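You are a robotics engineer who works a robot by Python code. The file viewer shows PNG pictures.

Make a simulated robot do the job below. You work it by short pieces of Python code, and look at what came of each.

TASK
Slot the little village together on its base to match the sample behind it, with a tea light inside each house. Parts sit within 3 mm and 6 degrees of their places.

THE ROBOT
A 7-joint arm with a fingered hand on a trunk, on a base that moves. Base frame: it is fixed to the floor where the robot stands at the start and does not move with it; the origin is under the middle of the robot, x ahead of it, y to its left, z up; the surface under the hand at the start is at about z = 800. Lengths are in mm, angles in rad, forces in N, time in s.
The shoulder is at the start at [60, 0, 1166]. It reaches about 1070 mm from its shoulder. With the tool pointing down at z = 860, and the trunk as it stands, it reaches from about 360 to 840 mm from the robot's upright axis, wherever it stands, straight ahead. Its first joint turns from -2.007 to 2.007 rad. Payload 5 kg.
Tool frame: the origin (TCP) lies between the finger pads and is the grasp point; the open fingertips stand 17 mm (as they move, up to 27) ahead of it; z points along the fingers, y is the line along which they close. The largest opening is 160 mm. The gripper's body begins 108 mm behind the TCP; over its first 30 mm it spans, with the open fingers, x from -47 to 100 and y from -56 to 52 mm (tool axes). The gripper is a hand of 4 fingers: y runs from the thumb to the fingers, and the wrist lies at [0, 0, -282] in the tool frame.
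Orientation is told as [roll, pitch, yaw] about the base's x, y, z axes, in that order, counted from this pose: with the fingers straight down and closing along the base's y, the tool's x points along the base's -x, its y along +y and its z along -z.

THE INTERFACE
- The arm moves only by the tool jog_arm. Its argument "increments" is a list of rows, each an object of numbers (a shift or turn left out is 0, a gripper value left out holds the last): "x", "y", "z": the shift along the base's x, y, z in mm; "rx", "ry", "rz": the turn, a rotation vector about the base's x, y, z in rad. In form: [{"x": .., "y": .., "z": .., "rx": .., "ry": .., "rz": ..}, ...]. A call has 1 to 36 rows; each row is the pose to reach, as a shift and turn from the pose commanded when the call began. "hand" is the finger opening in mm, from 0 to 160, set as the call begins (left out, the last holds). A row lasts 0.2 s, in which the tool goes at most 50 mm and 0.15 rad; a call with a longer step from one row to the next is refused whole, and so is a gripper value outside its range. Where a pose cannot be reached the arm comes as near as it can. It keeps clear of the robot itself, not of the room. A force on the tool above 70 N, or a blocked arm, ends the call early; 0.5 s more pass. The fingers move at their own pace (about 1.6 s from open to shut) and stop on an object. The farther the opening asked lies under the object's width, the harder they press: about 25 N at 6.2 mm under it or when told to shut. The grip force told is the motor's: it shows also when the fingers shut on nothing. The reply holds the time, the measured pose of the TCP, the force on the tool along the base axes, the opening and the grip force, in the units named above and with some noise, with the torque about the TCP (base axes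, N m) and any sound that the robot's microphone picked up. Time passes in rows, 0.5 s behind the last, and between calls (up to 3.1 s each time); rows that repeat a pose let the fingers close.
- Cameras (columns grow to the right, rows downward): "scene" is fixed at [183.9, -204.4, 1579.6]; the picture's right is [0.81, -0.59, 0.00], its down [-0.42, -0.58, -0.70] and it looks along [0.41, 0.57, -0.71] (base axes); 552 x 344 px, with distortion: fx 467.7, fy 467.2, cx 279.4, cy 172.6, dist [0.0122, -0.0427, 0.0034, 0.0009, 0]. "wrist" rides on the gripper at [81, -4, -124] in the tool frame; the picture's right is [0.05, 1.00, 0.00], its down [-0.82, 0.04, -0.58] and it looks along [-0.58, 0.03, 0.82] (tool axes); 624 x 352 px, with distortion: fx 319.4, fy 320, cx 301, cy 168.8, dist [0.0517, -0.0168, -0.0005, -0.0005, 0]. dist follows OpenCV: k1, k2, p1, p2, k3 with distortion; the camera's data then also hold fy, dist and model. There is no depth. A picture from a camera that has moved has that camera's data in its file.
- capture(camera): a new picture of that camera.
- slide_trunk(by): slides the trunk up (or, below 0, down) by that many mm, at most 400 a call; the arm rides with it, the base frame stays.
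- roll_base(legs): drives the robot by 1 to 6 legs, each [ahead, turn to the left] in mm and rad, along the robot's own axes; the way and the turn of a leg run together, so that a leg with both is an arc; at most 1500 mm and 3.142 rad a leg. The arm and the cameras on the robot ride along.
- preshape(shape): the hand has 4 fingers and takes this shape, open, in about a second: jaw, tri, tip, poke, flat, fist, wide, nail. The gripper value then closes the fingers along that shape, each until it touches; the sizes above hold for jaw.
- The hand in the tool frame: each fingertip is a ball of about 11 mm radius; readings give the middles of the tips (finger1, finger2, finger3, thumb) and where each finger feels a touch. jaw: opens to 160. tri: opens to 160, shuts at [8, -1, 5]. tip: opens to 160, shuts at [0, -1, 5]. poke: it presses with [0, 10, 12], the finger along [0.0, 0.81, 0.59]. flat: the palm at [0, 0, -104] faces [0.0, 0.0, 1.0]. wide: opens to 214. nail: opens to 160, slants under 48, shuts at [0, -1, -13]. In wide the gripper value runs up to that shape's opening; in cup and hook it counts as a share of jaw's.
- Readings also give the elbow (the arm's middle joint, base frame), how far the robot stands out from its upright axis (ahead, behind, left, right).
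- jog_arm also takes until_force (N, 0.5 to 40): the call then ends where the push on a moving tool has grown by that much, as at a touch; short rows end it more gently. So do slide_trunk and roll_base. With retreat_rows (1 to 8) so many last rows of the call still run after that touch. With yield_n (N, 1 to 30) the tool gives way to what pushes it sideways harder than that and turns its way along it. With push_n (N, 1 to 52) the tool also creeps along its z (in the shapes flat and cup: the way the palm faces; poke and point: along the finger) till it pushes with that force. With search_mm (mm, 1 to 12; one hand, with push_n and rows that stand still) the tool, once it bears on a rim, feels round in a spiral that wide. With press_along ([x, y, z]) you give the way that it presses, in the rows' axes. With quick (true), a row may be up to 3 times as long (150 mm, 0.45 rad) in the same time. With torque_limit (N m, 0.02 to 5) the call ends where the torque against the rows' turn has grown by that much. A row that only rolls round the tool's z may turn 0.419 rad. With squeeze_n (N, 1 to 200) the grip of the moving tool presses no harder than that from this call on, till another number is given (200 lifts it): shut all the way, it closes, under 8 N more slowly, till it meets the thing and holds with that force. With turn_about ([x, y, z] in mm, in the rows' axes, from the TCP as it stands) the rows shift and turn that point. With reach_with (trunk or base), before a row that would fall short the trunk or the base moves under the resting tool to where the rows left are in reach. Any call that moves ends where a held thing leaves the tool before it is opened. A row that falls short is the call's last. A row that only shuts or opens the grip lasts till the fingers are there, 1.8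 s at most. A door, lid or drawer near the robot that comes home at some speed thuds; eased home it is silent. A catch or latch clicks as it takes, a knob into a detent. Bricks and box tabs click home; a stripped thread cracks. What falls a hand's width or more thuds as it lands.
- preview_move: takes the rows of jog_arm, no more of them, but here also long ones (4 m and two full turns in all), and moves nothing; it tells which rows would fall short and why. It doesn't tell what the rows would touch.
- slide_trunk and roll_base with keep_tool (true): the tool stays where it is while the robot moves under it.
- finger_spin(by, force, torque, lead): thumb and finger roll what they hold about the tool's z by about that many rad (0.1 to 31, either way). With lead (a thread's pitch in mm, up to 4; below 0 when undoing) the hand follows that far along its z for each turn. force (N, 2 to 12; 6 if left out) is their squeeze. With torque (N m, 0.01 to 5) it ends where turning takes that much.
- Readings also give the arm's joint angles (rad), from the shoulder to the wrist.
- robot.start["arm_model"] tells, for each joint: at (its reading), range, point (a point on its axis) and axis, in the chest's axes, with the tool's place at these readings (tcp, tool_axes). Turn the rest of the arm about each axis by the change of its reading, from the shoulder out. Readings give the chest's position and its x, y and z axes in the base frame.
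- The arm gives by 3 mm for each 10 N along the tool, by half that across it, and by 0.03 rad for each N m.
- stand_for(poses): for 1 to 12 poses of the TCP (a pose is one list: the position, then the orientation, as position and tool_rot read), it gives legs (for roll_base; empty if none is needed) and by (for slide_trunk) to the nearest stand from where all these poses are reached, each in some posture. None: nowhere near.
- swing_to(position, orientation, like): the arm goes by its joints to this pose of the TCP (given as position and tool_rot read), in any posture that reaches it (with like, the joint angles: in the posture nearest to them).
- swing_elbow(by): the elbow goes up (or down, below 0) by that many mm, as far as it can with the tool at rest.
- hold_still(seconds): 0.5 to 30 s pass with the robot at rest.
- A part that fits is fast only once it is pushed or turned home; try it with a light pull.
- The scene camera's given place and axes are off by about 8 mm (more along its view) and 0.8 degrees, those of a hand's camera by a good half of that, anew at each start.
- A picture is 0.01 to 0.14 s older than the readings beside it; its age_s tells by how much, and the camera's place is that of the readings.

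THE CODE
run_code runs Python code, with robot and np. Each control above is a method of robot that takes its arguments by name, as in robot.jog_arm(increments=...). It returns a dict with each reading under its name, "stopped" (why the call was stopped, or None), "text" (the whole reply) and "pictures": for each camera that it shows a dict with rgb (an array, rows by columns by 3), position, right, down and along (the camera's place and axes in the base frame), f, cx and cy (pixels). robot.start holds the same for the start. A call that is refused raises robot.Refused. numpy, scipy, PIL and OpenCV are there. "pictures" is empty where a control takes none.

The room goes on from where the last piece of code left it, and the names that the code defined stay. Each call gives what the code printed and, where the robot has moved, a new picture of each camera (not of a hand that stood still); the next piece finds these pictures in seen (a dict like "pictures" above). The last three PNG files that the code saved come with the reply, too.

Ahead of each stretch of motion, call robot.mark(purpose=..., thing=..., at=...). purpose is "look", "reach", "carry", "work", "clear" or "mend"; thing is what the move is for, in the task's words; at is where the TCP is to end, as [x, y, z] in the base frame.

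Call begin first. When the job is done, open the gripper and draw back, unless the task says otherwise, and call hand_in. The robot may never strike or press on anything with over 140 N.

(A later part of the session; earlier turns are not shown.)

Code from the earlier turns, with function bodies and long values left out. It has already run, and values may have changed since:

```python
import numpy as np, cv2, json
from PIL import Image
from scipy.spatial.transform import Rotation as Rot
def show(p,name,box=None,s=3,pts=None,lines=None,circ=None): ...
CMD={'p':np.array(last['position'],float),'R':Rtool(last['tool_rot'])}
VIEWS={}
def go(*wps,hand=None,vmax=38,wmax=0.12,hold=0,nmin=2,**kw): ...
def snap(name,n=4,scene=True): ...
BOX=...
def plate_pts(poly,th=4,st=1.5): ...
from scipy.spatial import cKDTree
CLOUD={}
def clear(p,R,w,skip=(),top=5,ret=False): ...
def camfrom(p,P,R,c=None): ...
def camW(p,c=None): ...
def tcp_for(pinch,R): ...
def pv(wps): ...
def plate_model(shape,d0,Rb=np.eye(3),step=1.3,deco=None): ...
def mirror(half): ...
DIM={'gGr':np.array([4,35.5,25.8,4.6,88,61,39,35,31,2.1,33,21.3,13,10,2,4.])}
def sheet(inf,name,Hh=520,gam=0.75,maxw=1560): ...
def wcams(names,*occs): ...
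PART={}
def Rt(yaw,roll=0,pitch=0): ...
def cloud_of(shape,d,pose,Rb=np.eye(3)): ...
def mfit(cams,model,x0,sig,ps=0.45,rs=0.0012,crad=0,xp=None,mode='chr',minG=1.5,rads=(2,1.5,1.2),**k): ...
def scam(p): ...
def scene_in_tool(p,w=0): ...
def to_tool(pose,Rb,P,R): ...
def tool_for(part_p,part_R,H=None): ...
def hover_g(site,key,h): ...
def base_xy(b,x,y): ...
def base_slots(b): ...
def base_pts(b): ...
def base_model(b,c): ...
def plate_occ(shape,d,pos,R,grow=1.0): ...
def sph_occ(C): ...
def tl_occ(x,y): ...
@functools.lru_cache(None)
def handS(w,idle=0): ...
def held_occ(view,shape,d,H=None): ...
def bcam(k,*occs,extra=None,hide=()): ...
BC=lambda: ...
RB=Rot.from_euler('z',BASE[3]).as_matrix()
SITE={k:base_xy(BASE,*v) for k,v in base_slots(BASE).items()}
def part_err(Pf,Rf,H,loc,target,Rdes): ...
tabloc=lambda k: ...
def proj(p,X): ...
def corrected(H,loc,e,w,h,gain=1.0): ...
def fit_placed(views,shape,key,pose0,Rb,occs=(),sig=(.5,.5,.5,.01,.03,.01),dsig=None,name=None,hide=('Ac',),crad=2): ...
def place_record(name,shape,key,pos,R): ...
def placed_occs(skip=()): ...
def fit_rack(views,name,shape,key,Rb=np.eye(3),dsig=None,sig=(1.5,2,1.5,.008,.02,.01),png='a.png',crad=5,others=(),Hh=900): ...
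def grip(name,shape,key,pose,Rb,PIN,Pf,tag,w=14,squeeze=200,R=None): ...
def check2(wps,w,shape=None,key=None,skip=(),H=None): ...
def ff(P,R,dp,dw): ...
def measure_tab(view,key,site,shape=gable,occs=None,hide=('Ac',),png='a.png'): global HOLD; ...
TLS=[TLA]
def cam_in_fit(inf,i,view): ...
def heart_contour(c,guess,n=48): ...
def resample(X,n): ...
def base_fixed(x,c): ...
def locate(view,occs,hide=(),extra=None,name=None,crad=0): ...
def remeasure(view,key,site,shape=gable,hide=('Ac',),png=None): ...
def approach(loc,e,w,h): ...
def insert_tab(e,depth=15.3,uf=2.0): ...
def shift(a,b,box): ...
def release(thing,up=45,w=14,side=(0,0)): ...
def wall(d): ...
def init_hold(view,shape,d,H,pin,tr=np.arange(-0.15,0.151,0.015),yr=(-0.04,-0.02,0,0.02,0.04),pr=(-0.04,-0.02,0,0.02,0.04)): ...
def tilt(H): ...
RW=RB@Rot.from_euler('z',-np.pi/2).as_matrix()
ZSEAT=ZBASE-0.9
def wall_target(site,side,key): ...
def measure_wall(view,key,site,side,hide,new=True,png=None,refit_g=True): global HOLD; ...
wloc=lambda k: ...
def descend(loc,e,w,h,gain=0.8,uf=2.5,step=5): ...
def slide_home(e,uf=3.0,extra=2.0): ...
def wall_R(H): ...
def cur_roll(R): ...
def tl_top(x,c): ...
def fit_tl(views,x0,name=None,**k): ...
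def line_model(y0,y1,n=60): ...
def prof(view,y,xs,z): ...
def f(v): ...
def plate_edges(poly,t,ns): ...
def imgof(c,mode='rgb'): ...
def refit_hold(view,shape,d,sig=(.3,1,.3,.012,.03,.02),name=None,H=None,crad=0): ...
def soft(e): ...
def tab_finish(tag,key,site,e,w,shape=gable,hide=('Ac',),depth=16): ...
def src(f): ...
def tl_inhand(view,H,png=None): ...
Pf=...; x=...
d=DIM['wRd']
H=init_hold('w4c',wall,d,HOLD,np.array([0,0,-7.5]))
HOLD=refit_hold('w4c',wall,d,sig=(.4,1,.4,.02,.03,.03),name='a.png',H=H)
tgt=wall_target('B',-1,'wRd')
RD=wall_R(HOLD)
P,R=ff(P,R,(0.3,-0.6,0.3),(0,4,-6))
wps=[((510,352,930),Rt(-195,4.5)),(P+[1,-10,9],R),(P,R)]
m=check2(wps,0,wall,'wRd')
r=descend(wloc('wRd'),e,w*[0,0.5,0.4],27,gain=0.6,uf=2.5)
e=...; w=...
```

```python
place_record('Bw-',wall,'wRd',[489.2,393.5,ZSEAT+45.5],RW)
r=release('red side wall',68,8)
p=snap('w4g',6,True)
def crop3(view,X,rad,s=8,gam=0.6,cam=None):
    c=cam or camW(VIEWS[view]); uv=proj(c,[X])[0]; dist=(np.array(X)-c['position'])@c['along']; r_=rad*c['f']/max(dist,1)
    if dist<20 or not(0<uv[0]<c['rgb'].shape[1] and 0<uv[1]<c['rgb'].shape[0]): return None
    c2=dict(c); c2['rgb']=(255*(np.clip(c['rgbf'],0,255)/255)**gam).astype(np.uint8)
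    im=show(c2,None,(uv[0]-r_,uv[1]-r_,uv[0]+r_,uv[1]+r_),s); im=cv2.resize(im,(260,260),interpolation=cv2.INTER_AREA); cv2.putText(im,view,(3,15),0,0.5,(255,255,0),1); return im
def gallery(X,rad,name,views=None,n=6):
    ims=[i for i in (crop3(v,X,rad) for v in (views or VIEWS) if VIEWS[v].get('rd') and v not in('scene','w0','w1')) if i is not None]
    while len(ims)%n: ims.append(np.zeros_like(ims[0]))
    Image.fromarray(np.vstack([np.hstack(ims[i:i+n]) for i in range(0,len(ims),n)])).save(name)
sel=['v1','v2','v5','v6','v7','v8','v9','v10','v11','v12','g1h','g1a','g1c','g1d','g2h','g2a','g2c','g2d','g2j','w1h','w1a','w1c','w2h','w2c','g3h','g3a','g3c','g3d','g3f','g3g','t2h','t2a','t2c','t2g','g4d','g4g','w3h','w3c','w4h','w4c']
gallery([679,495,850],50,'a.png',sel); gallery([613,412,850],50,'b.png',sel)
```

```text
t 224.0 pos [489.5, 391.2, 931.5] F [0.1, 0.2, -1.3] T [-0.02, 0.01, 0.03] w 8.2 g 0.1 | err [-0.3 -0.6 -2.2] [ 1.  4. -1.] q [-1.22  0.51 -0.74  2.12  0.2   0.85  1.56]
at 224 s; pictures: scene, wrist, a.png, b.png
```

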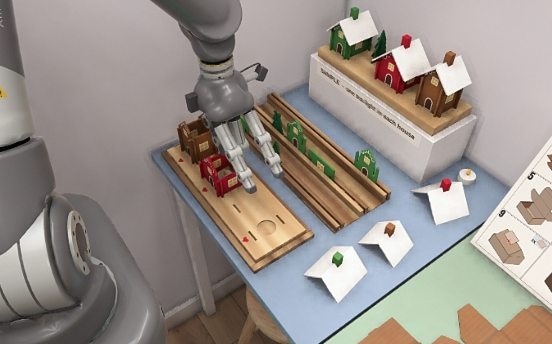

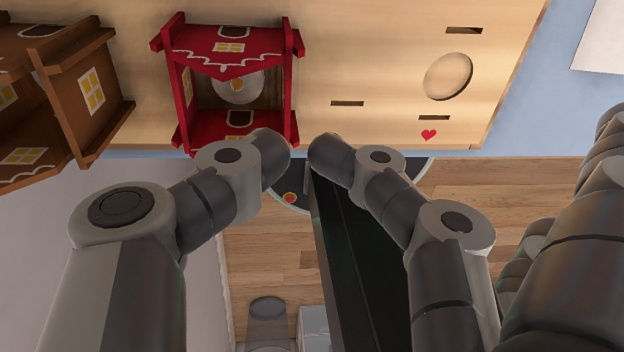

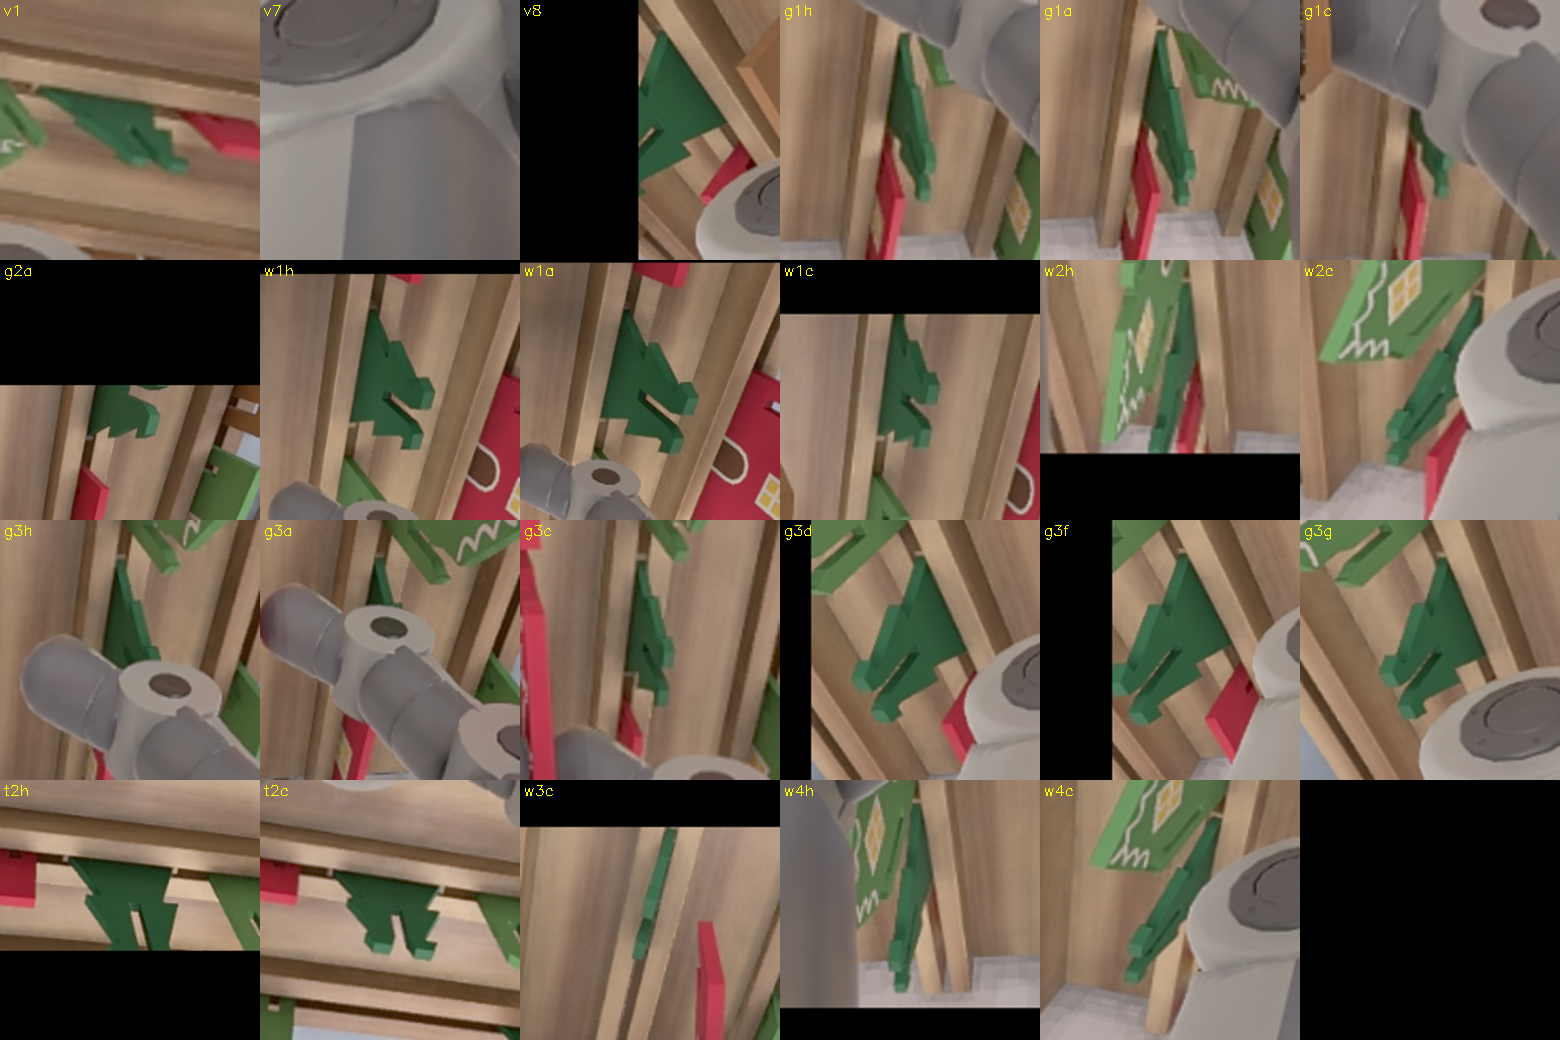

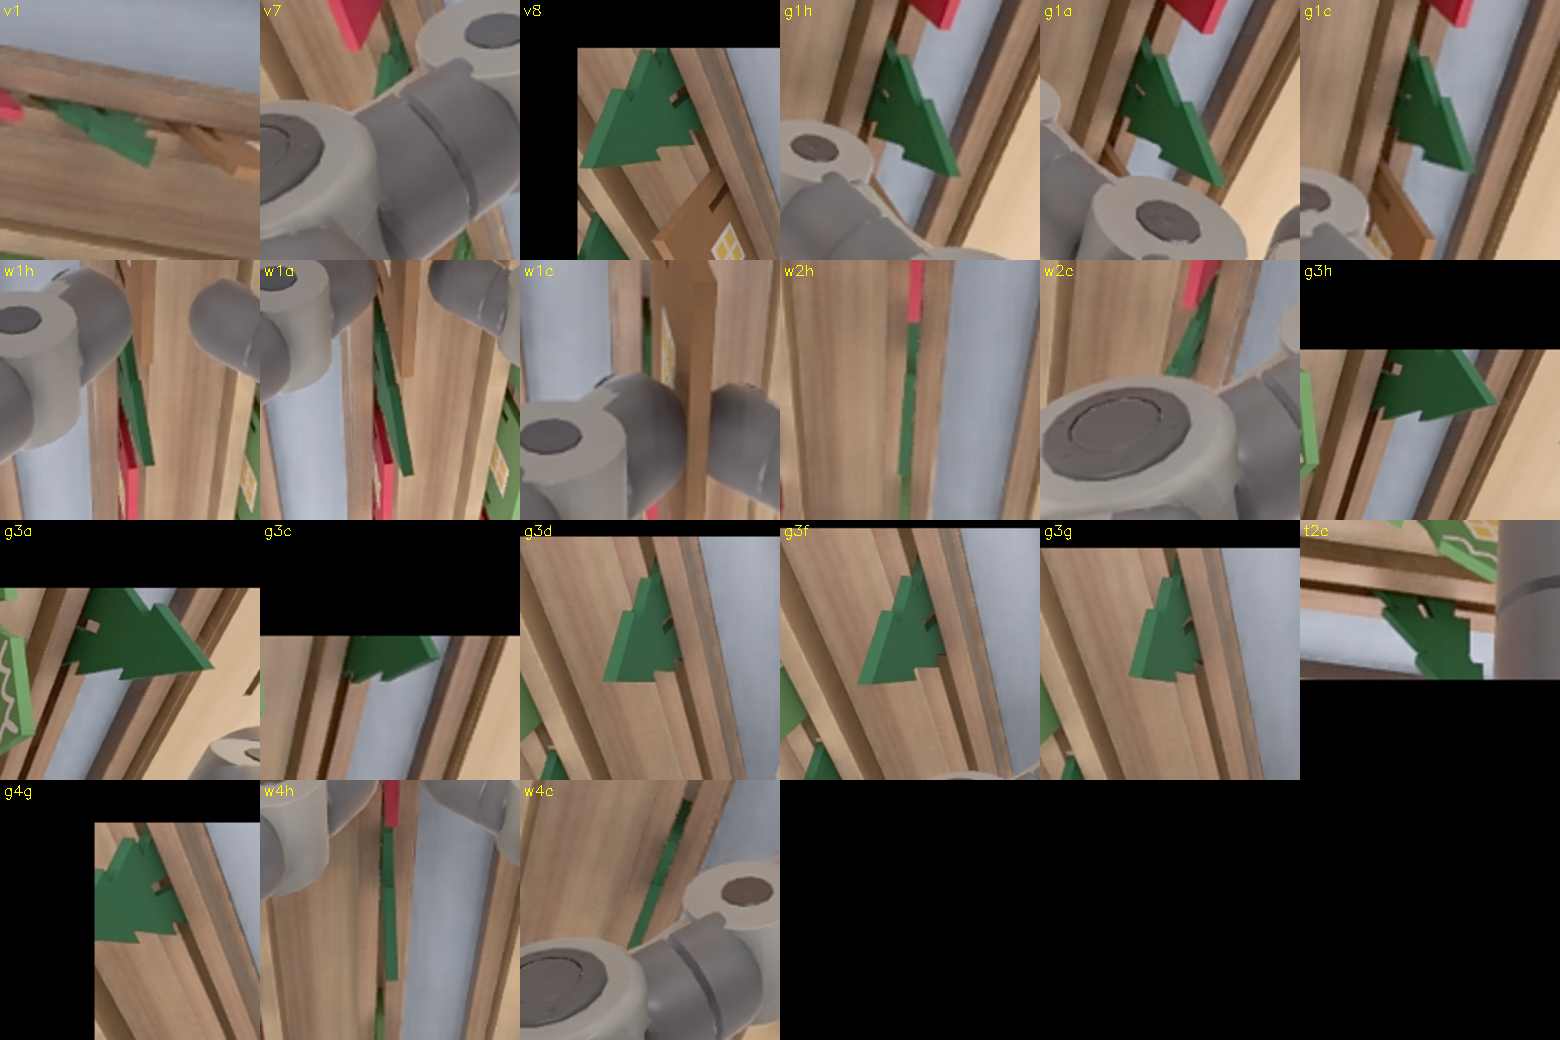

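```python
def ortho(view,xp,y0,y1,z0,z1,s=7,gam=0.55,cam=None):
    c=cam or camW(VIEWS[view]); ys=np.arange(y0,y1,1/s); zs=np.arange(z1,z0,-1/s); Y,Z=np.meshgrid(ys,zs)
    xf=xp+(2 if c['position'][0]>xp else -2)
    uv=proj(c,np.c_[np.full(Y.size,xf),Y.ravel(),Z.ravel()]).astype(np.float32)
    im=cv2.remap((255*(np.clip(c['rgbf'],0,255)/255)**gam).astype(np.uint8),uv[:,0].reshape(Y.shape),uv[:,1].reshape(Y.shape),cv2.INTER_CUBIC)
    for y in range(int(np.ceil(y0/10)*10),int(y1),10):
        for z in range(int(np.ceil(z0/10)*10),int(z1),10): cv2.drawMarker(im,(int((y-y0)*s),int((z1-z)*s)),(255,255,0),0,7,1)
        cv2.putText(im,str(y),(int((y-y0)*s)-12,im.shape[0]-4),0,0.4,(255,255,255),1)
    for z in range(int(np.ceil(z0/10)*10),int(z1),10): cv2.putText(im,str(z),(0,int((z1-z)*s)+4),0,0.4,(255,255,255),1)
    cv2.putText(im,view,(40,15),0,0.5,(255,255,0),1); return im
a=[ortho(v,679.3,460,532,815,890) for v in ('t2h','t2c','g3f','g3d','w1a','v8')]
Image.fromarray(np.vstack([np.hstack(a[:3]),np.hstack(a[3:])])).save('a.png')
a=[ortho(v,614.2,376,448,815,890) for v in ('v8','g3a','g4g','g3f','g1a','t2c')]
Image.fromarray(np.vstack([np.hstack(a[:3]),np.hstack(a[3:])])).save('b.png')
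```

```text
at 224 s; pictures: a.png, b.png
```

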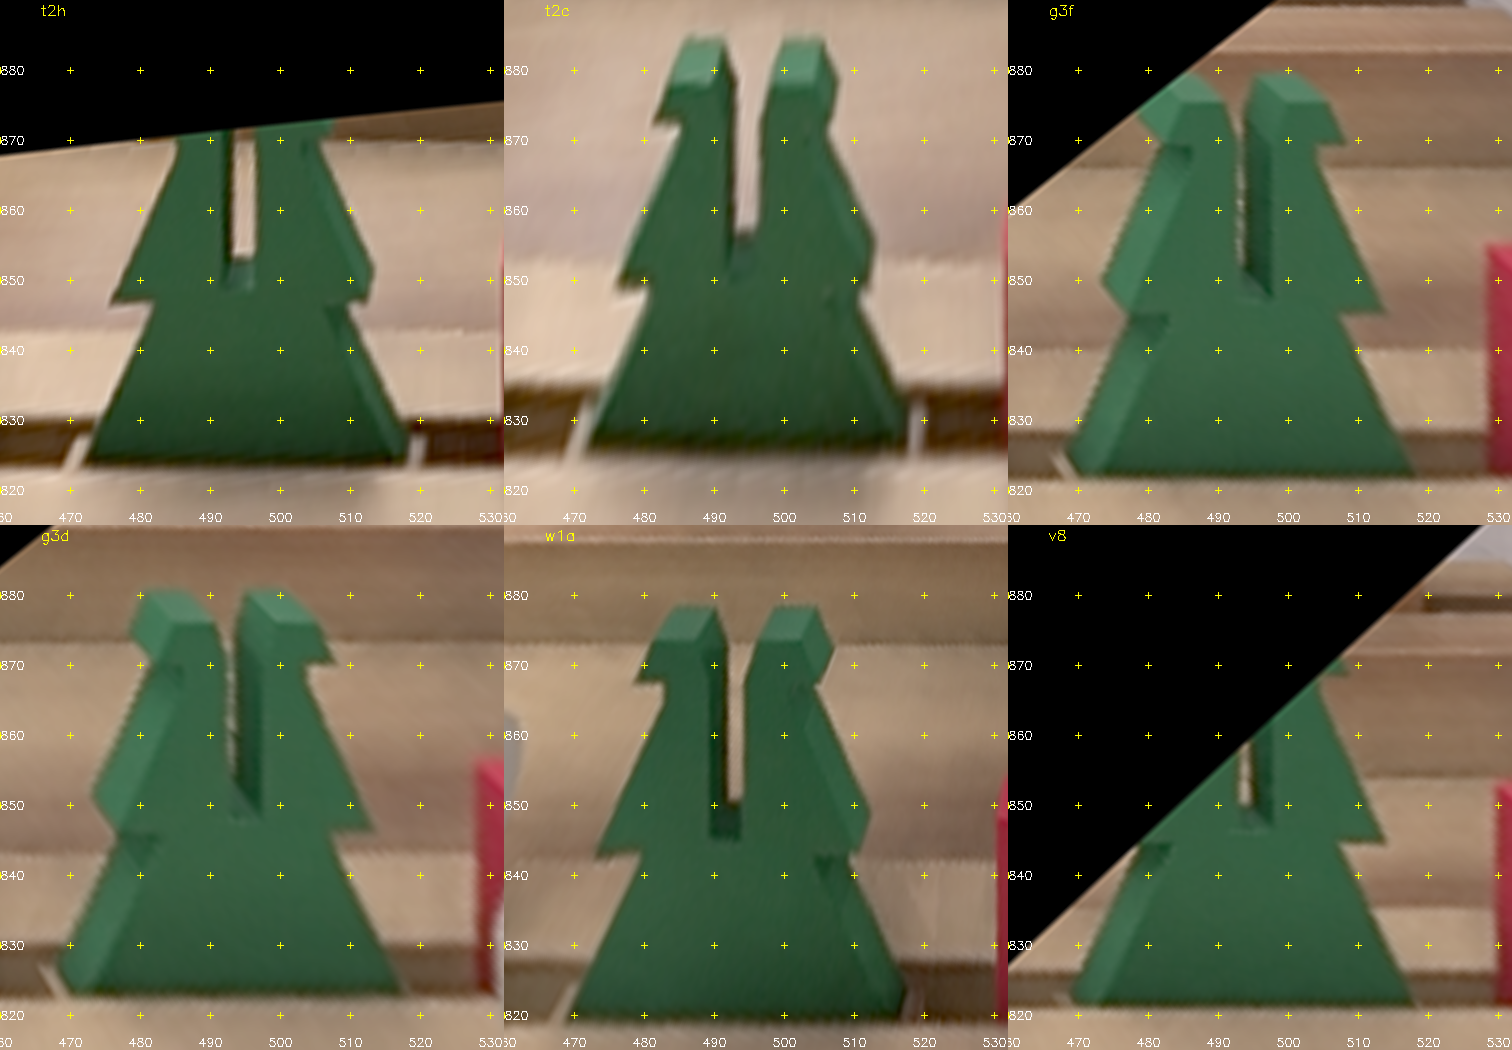

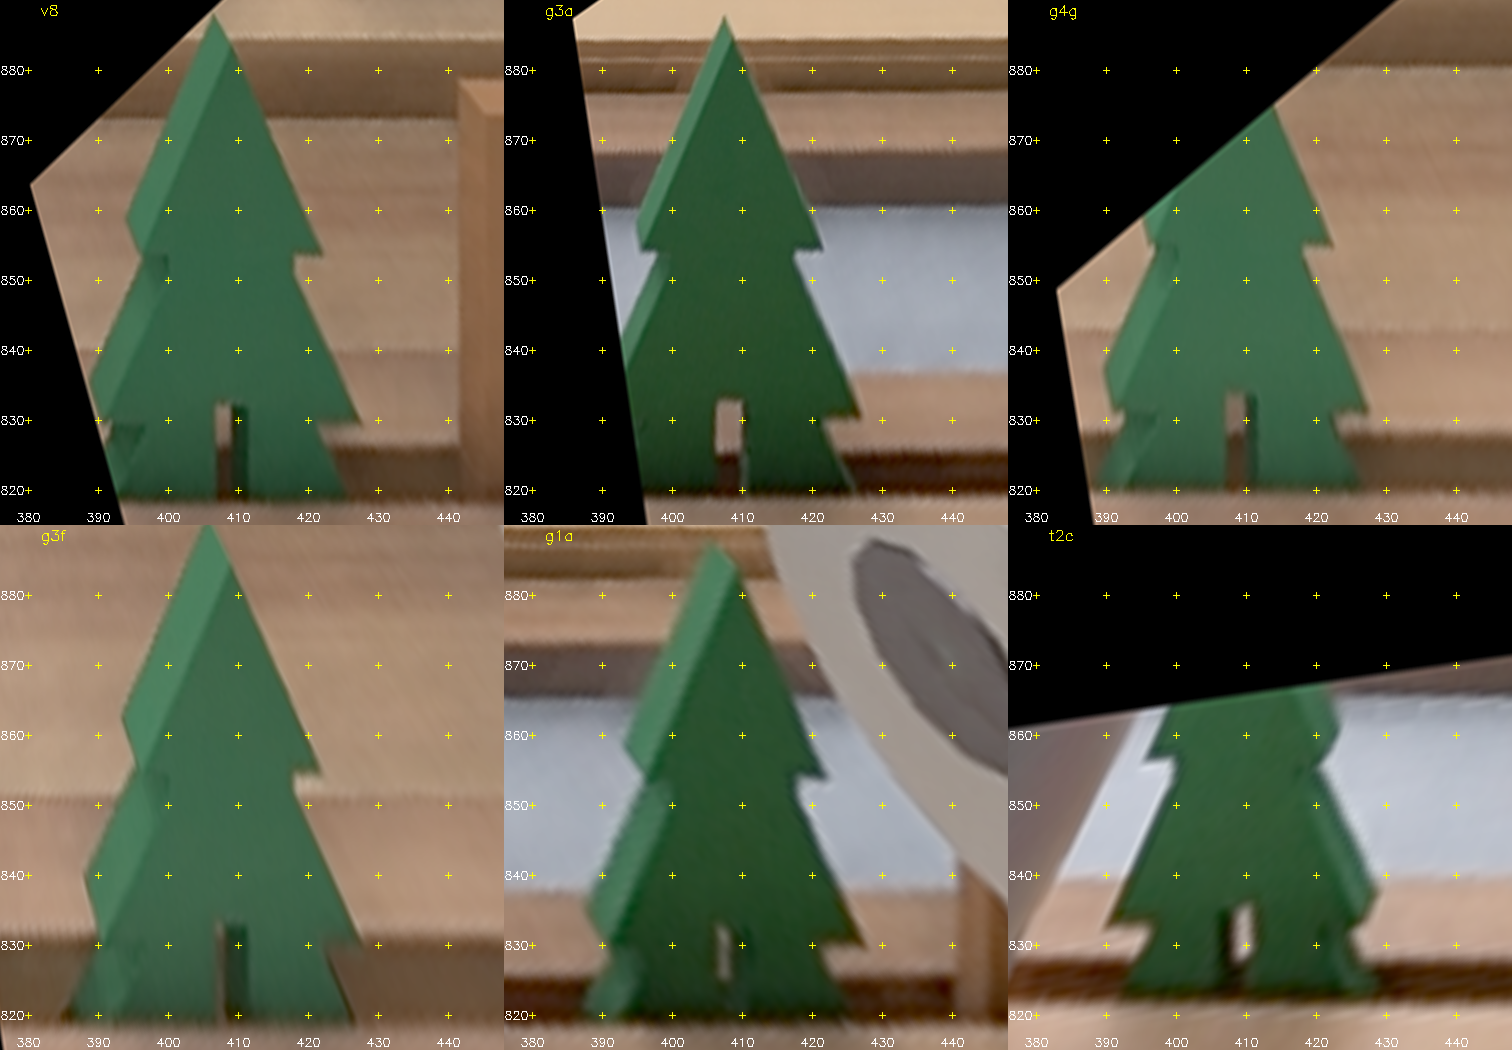

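```python
def tree1(d):
    # origin: top centre. d[4]=height of top over foot, d[13]=tab length
    t,Wb,w2,n2,zb,z2,w1,n1,z1,wt,zs,sw,tw,tl,fl,fh=d
    return mirror([(tw,-zb-tl),(tw,-zb),(Wb,-zb),(n2,-z2),(w2,-z2),(n1,-z1),(w1,-z1),(wt,0),(sw/2+fl,0),(sw/2,-fh),(sw/2,-zs)])
def tree2(d):
    t,Wb,H,w2,n2,z2,w1,n1,z1,sd_,sw,fl,fh=d
    half=[(sw/2,-H+sd_),(sw/2,-H+fh),(sw/2+fl,-H),(Wb,-H),(n2,-z2),(w2,-z2),(n1,-z1),(w1,-z1),(0,0)]
    return mirror(half)
DIM['tr1']=np.array([4,24,18.5,13,56,31,13,9,6.4,10.3,28,4.7,13.05,13.6,2,6])
DIM['tr2']=np.array([4,24,80,18.5,13,55,13,9,30.5,28,4.7,2,6])
PART['tree1']=np.array([679.3,494.3,876,0,0,0]); PART['tree2']=np.array([614.2,409,885,0,0,0])
def rackocc2(c,X):
    # hidden by the rails
    o=np.array(c['position']); out=X[:,2]<826
    for k in ('rail1','rail2','rail3'):
        lo,hi=BOX[k]; t=(826.5-X[:,2])/(o[2]-X[:,2]); xx=X[:,0]+t*(o[0]-X[:,0]); out|=(t>0)&(xx>lo[0])&(xx<hi[0])
    return out
cs=wcams(['t2h','t2c','g3f','g3d','w1a','w1h','v8','g3g'],rackocc2); d=DIM['tr1']
x,sd,inf=mfit(cs,plate_model(tree1,d),np.r_[PART['tree1'],d],np.r_[1,1,1,.004,.01,.005,0,.7,.7,.7,0,1,.7,.7,.7,.7,1,.2,0,0,.3,.7],crad=5,mode='log',rads=(3,2,1.5,1.2),ps=0.7)
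print(np.round(x,2),np.round(sd,2),inf['mad']); sheet(inf,'a.png',380); xt1=x
cs=wcams(['v8','g3a','g4g','g3f','g1a','t2c','g3d','g1h'],rackocc2); d=DIM['tr2']
x,sd,inf=mfit(cs,plate_model(tree2,d),np.r_[PART['tree2'],d],np.r_[1,1,1,.004,.01,.005,0,0,0,.7,.7,1,.7,.7,1,1,.2,0,0],crad=5,mode='log',rads=(3,2,1.5,1.2),ps=0.7)
print(np.round(x,2),np.round(sd,2),inf['mad']); sheet(inf,'b.png',380); xt2=x
```

```text
[678.33 493.98 876.02   0.    -0.    -0.     4.    23.71  18.46  11.81  56.    30.17  13.01   7.69   6.14  10.31  28.19   4.86  13.05  13.6    1.88   6.09] [0.29 0.27 0.34 0.   0.   0.   0.   0.09 0.05 0.07 0.   0.09 0.05 0.06 0.07 0.04 0.1  0.05 0.   0.   0.04 0.1 ] 0.15251849655319727
[613.99 408.65 884.73   0.    -0.    -0.     4.    24.    80.    18.48  12.17  54.06  13.06   7.78  30.1   28.64   4.76   2.     6.  ] [0.28 0.28 0.35 0.   0.   0.   0.   0.   0.   0.05 0.11 0.14 0.04 0.06 0.11 0.18 0.09 0.   0.  ] 0.13387983026333014
at 224 s; pictures: a.png, b.png
```

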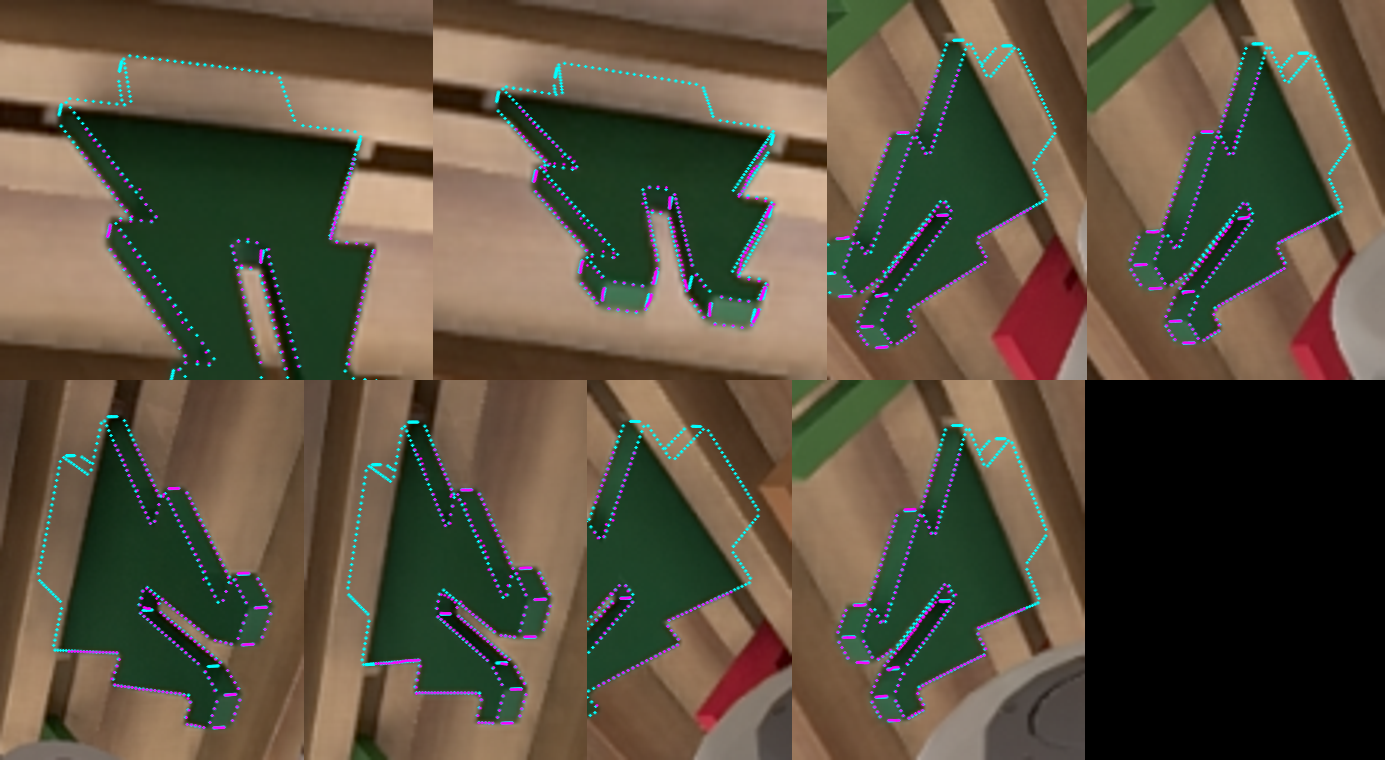

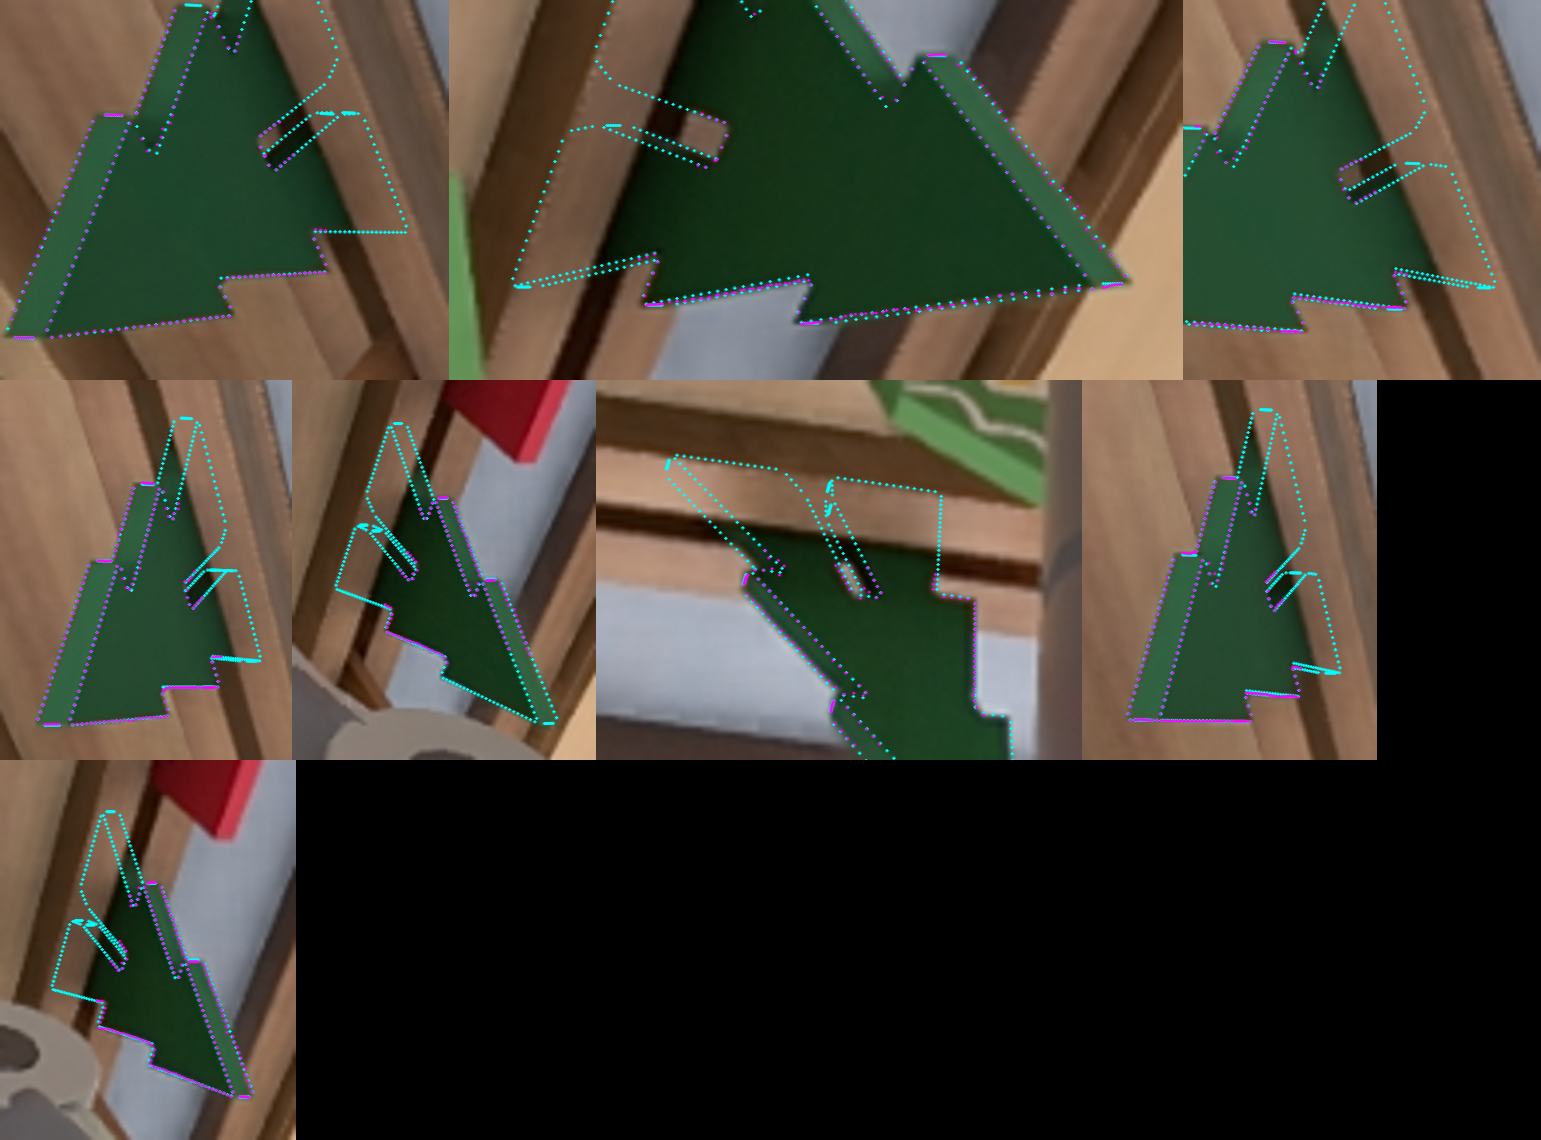

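```python
DIM['tr1']=xt1[6:].copy(); DIM['tr1'][11]=4.7; DIM['tr1'][13]=14.2; DIM['tr2']=xt2[6:].copy()
PART['tree1']=xt1[:6].copy(); PART['tree2']=xt2[:6].copy()
CLOUD['tree1']=cloud_of(tree1,DIM['tr1'],xt1[:6]); CLOUD['tree2']=cloud_of(tree2,DIM['tr2'],xt2[:6])
R=Rt(-270,6); PIN=PART['tree1'][:3]-[0,0,16]
print('pick1',clear(tcp_for(PIN,R),R,12,skip=('tree1',),top=3),'place1',clear(tcp_for(SITE['T1']+[0,0,40],R),R,12,top=3))
CLOUD['T1']=plate_pts(tree1(DIM['tr1']),4)+SITE['T1']+[0,0,55.5]
for dz in (10,12,14,16):
    R2=Rt(-270,5); R3=Rt(-180,5); print(dz,'pick2',clear(tcp_for(PART['tree2'][:3]-[0,0,dz],R2),R2,12,skip=('tree2',),top=2),'place2',clear(tcp_for(SITE['T1']+[0,0,79.5-dz],R3),R3,2,top=2))
CLOUD.pop('T1')
wps=[((545,410,955),Rt(-205,5)),((660,480,945),Rt(-262,6)),(tcp_for(PIN+[0,0,55],R),R),(tcp_for(PIN+[0,0,39],R),R)]
m=check2(wps,12); pv(wps+[(tcp_for(PIN,R),R)])
if m>5:
    robot.mark(purpose='reach',thing='tree, part with the tab',at=tcp_for(PIN,R).tolist())
    r=go(*wps,hand=12)
    p=snap('e1h',6,True)
    x,Pf,Rf=fit_rack(['e1h','t2h','g3f'],'tree1',tree1,'tr1',sig=(1,1,.5,.004,.01,.005),Hh=500); print(CMD['p']-Pf,1e3*Rot.from_matrix(Rf@CMD['R'].T).as_rotvec())
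```

```text
pick1 [(18.3, 'rail2', 'tipT'), (21.8, 'wGrF', 'idleS'), (24.0, 'Aw-', 'idleO')] place1 [(24.1, 'base', 'tipT'), (31.6, 'B1', 'tipF'), (33.9, 'frame', 'tipT')]
10 pick2 [(-10.1, 'B2', 'idleS'), (8.1, 'gGrM', 'thumb')] place2 [(2.0, 'T1', 'tipT'), (25.2, 'B1', 'tipT')]
12 pick2 [(-10.4, 'B2', 'idleS'), (6.8, 'gGrM', 'thumb')] place2 [(0.0, 'T1', 'tipT'), (24.3, 'B1', 'tipT')]
14 pick2 [(-10.4, 'B2', 'idleS'), (5.5, 'gGrM', 'thumb')] place2 [(-1.9, 'T1', 'tipT'), (23.5, 'B1', 'tipT')]
16 pick2 [(-10.1, 'B2', 'idleS'), (4.2, 'gGrM', 'thumb')] place2 [(-3.8, 'T1', 'tipT'), (22.5, 'B1', 'thumb')]
clear: [('tree1', (15.3, 'tipT', [679, 494, 904])), ('B2', (17.4, 'tipT', [510, 397, 944])), ('B1', (28.2, 'tipT', [493, 392, 935])), ('A2', (31.7, 'idleO', [679, 494, 904])), ('gGrM', (38.2, 'tipT', [679, 494, 904]))]
every row is in reach
fingertips at the last pose, as now bent (base frame): [[555.0, 465.0, 892.0], [663.0, 494.0, 859.0], [556.0, 525.0, 893.0], [694.0, 494.0, 859.0]]
t 227.7 pos [677.6, 494.6, 902.5] F [0.0, 0.0, -0.5] T [0.02, 0.01, -0.01] w 10.9 g 0.0 | err [-1.2  0.6 -1.5] [ 3.  0. -3.] q [-1.01  1.12 -0.93  1.29  0.48  1.51  2.72]
tree1 [678.99 494.26 875.6 ] rot [1. 0. 0.] sd [0.31 0.31 0.3 ] 578 0.25 nuis [[0.3, -0.1, -0.1], [-0.3, -0.6, -0.2], [0.1, 0.7, -0.0]]
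[ 1.63 -0.32  0.62] [ 4.32  1.24 -3.73]
at 228 s; pictures: scene, wrist, a.png
```

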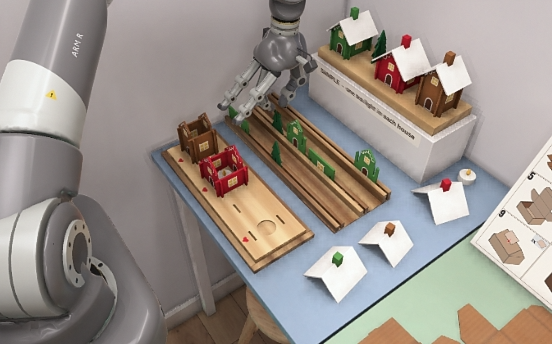

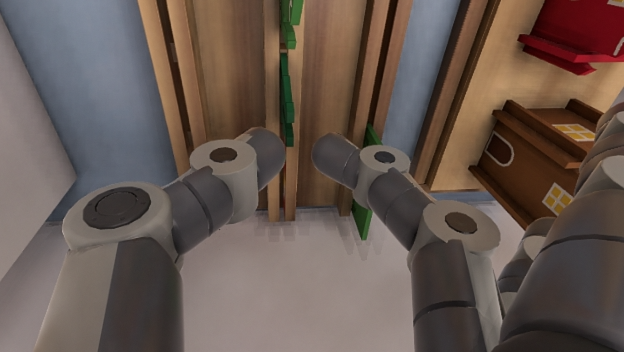

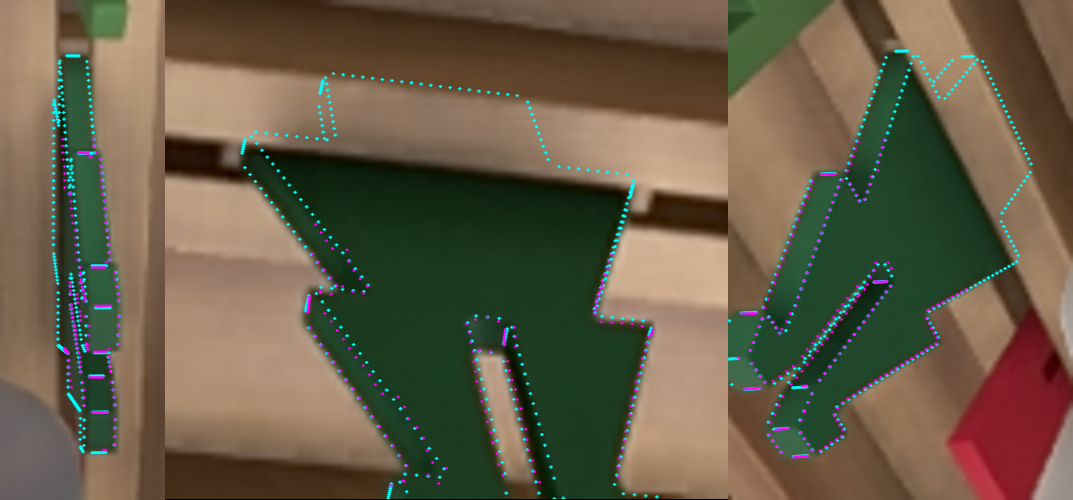

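```python
PIN=x[:3]+[0,0,-33]; R=CMD['R']; print(clear(tcp_for(PIN,R),R,12,skip=('tree1',),top=3))
Sx_,L_=handS(12); print('own',(cKDTree(CLOUD['tree1']).query(Sx_[:,:3]@R.T+tcp_for(PIN,R))[0]-Sx_[:,3]).min())
HOLD=grip('tree1',tree1,'tr1',x[:6],np.eye(3),PIN,Pf,'e1',w=12,squeeze=20)
robot.mark(purpose='carry',thing='tree, part with the tab',at=[467,342,850])
P=CMD['p'].copy()
wps=[(P+[0,0,30],None),(P+[-3,0,62],None),(P+[-25,-12,110],None)]
check2(wps,0,tree1,'tr1',skip=('rail2',))
r=go(*wps,vmax=24); print(r['fingertips'])
p=snap('e1c',6,True); d=DIM['tr1']
H=init_hold('e1c',tree1,d,HOLD,np.array([0,0,-33.]),tr=np.arange(-0.06,0.061,0.01),yr=(-.02,0,.02),pr=(-.02,0,.02))
HOLD=refit_hold('e1c',tree1,d,sig=(.4,1,.4,.02,.03,.03),name='a.png',H=H); print(HOLD['p'],tilt(HOLD))
show(p,'b.png',(260,40,340,240),5)
```

```text
[(3.6, 'rail2', 'tipT'), (15.3, 'wGrF', 'idleS'), (19.9, 'rail1', 'idleS')]
own 2.5907431219312187
pinch point in tool [0.92 0.17 3.54] 234 0.24
t 230.6 pos [679.8, 494.9, 846.4] F [-0.1, 0.6, 0.0] T [-0.02, 0.01, -0.01] w 0.1 g 19.9 | err [-1.3  1.  -1.5] [ 3.  0. -3.] q [-0.99  1.2  -0.9   1.27  0.56  1.43  2.74]
   > mean force: [-0.13, -0.15, 0.2]
   > touch: [-, [0.4, 2.2, 4.6], -, [-0.1, -2.0, 3.7]]
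[[30.1, 104.5, -0.3], [0.3, 9.4, 5.6], [-29.7, 106.9, -1.1], [0.0, -12.2, 3.2]]
clear: [('part:rail2', (-10.6, [681, 494, 851])), ('part:rackfloor', (6.0, [681, 494, 851])), ('part:table', (10.5, [681, 494, 851])), ('part:gGrM', (14.3, [681, 494, 851])), ('wGrF', (14.9, 'idleS', [681, 494, 851]))]
t 232.4 pos [654.6, 482.6, 957.9] F [-0.1, -0.3, -0.5] T [0.0, -0.01, 0.0] w 0.1 g 20.2 | err [-1.5  0.7  0. ] [ 8. -3. -4.] q [-1.07  1.   -0.97  1.4   0.4   1.54  2.7 ]
   > touch: [-, [-0.2, 1.1, 4.4], -, [0.3, -2.3, 4.6]]
[[30.0, 94.3, 4.8], [0.3, 9.4, 5.6], [-29.6, 94.8, 3.8], [0.0, -12.2, 3.2]]
init 0.562 [-1.  2.] [-0.01  0.    0.  ]
hold: dp [0.02 0.09 0.21] drot [ -6.3  -1.7 -10. ] 266 0.14
[  0.04   3.41 -29.6 ] [ 6.34 -0.56 -0.15]
at 232 s; pictures: scene, wrist, a.png, b.png
```

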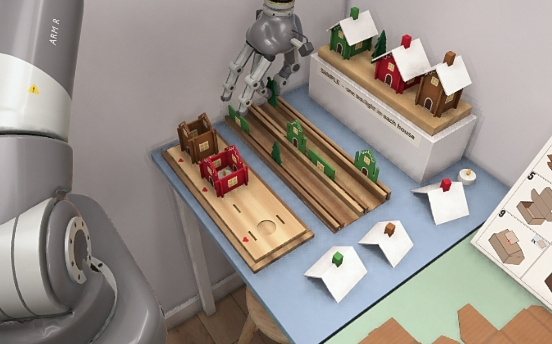

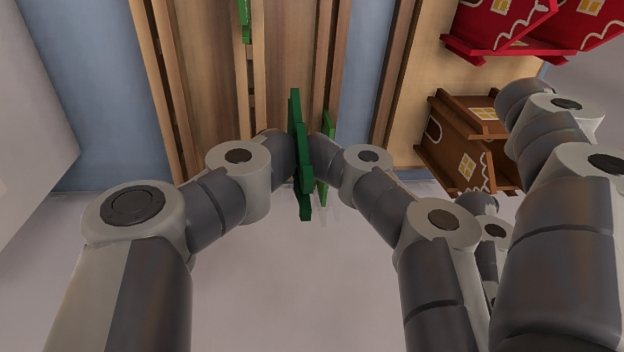

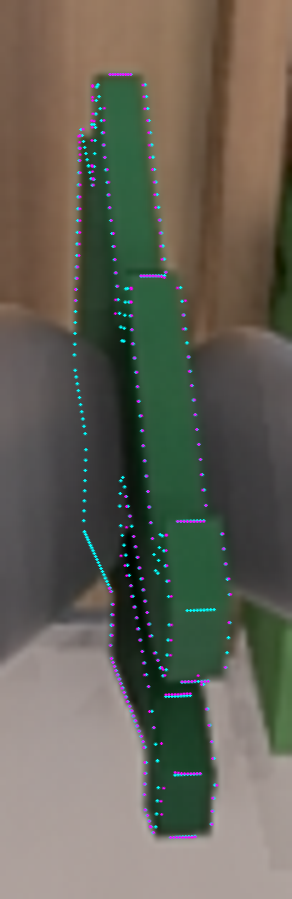

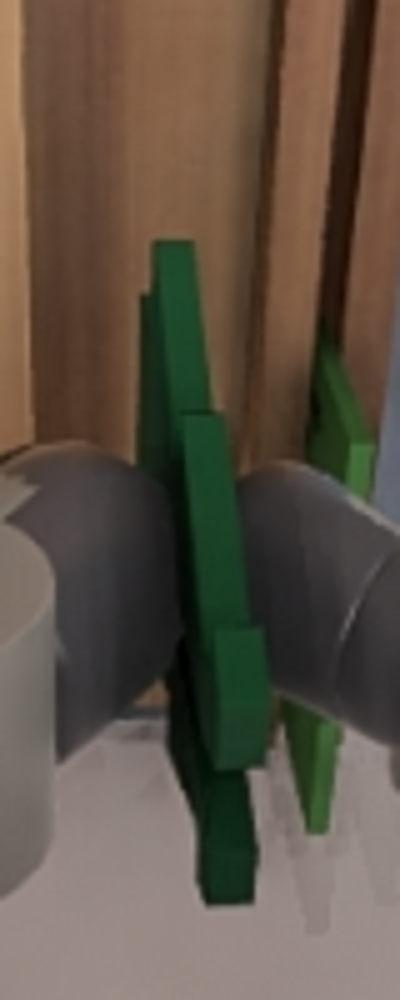

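```python
DIM['tr1'][13]=13.8
HOLD=refit_hold('e1c',tree1,DIM['tr1'],sig=(.3,.5,.3,.01,.02,.02))
P,R=ff(*hover_g('T1','tr1',7),(1,0,0),(4,-1,-6))
wps=[((590,385,958),R),((505,335,925),R),(P+[2,-1,22],R),(P,R)]
m=check2(wps,0,tree1,'tr1'); pv(wps)
if m>5:
    r=go(*wps,vmax=30)
    e,w=measure_tab('e1d','tr1','T1',shape=tree1,hide=('Ac','Bc'))
    show(VIEWS['e1d'],'b.png',(250,30,350,230),5)
```

```text
hold: dp [-0.03  0.01  0.04] drot [-0.4 -0.6 -0.3] 265 0.14
clear: [('part:base', (7.3, [468, 343, 869])), ('part:frame', (17.1, [468, 343, 869])), ('part:B1', (19.1, [468, 343, 869])), ('part:Bw-', (25.3, [468, 343, 869])), ('base', (26.7, 'tipT', [468, 343, 869]))]
every row is in reach
fingertips at the last pose, as now bent (base frame): [[374.0, 313.0, 875.0], [458.0, 343.0, 864.0], [373.0, 373.0, 876.0], [479.0, 343.0, 864.0]]
t 235.2 pos [467.8, 341.8, 868.1] F [-0.3, -0.1, 0.0] T [0.0, -0.01, -0.01] w 0.1 g 20.5 | err [-0.7 -1.  -1.1] [  2.  -0. -10.] q [-1.28  0.8  -1.    2.22  0.75  1.    2.44]
   > touch: [-, [0.1, 2.3, 4.5], -, [0.2, -1.6, 5.0]]
hold: dp [ 0.02  0.16 -0.01] drot [ 0.4 -9.1 -2.3] 260 0.2
base fit 89 0.1 [-0.3  -0.   -0.74]
error of the mating point [ 0.63 -0.88  6.32] rot mrad [-2.7 -7.5 -6.1] | cmd-tool [0.78 0.76 0.7 ]
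at 235 s; pictures: scene, wrist, a.png, b.png
```

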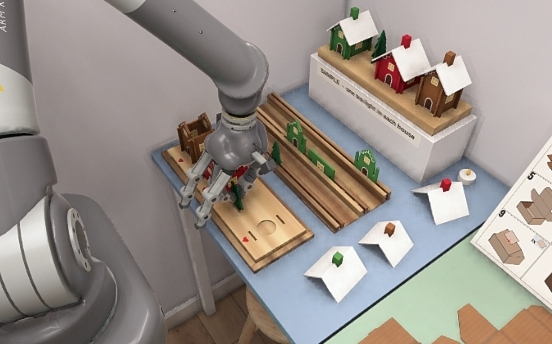

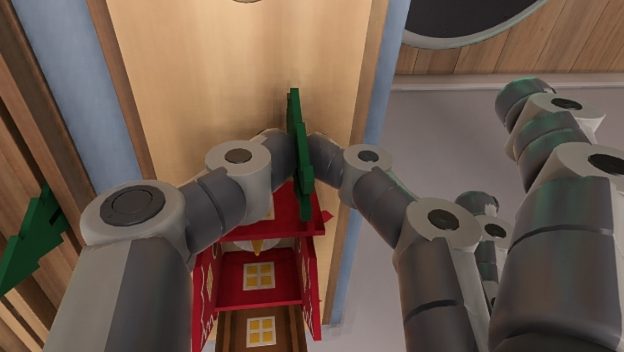

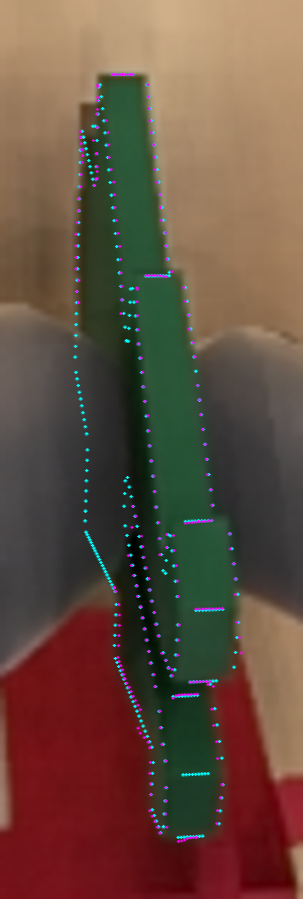

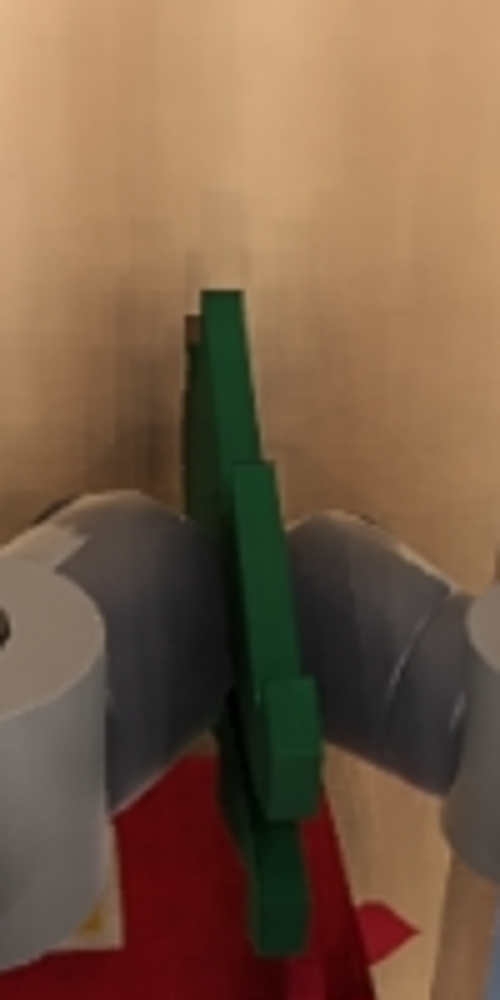

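```python
def overlay_tab(view,key,site,shape,name,box=None,hide=('Ac','Bc'),s=22):
    Pf,Rf,inf=locate(view,TLS+placed_occs()+[held_occ(view,shape,DIM[key])],hide,name='b.png')
    c=camfrom(VIEWS[view],Pf,Rf); S=SITE[site]; sl=S+np.array([[a*2.15,b*13.4,0] for a,b in [(1,1),(1,-1),(-1,-1),(-1,1),(1,1)]])@RB.T
    z=tabloc(key)[2]; tb=np.array([[a*2,b*DIM[key][12],z] for a,b in [(1,1),(1,-1),(-1,-1),(-1,1),(1,1)]])@HOLD['R'].T+HOLD['p']; tb=tb@Rf.T+Pf
    u=proj(c,sl); v=proj(c,tb); c2=dict(c); c2['rgb']=(255*(c['rgbf']/255)**0.6).astype(np.uint8)
    k=u[:,1].argmin(); box=box or (u[k,0]-14,u[k,1]-12,u[k,0]+20,u[k,1]+22)
    a=show(c2,None,box,s); b=show(c2,None,box,s,lines=[u],pts=v); Image.fromarray(np.hstack([a,b])).save(name)
overlay_tab('e1d','tr1','T1',tree1,'a.png')
```

```text
at 235 s; pictures: b.png, a.png
```

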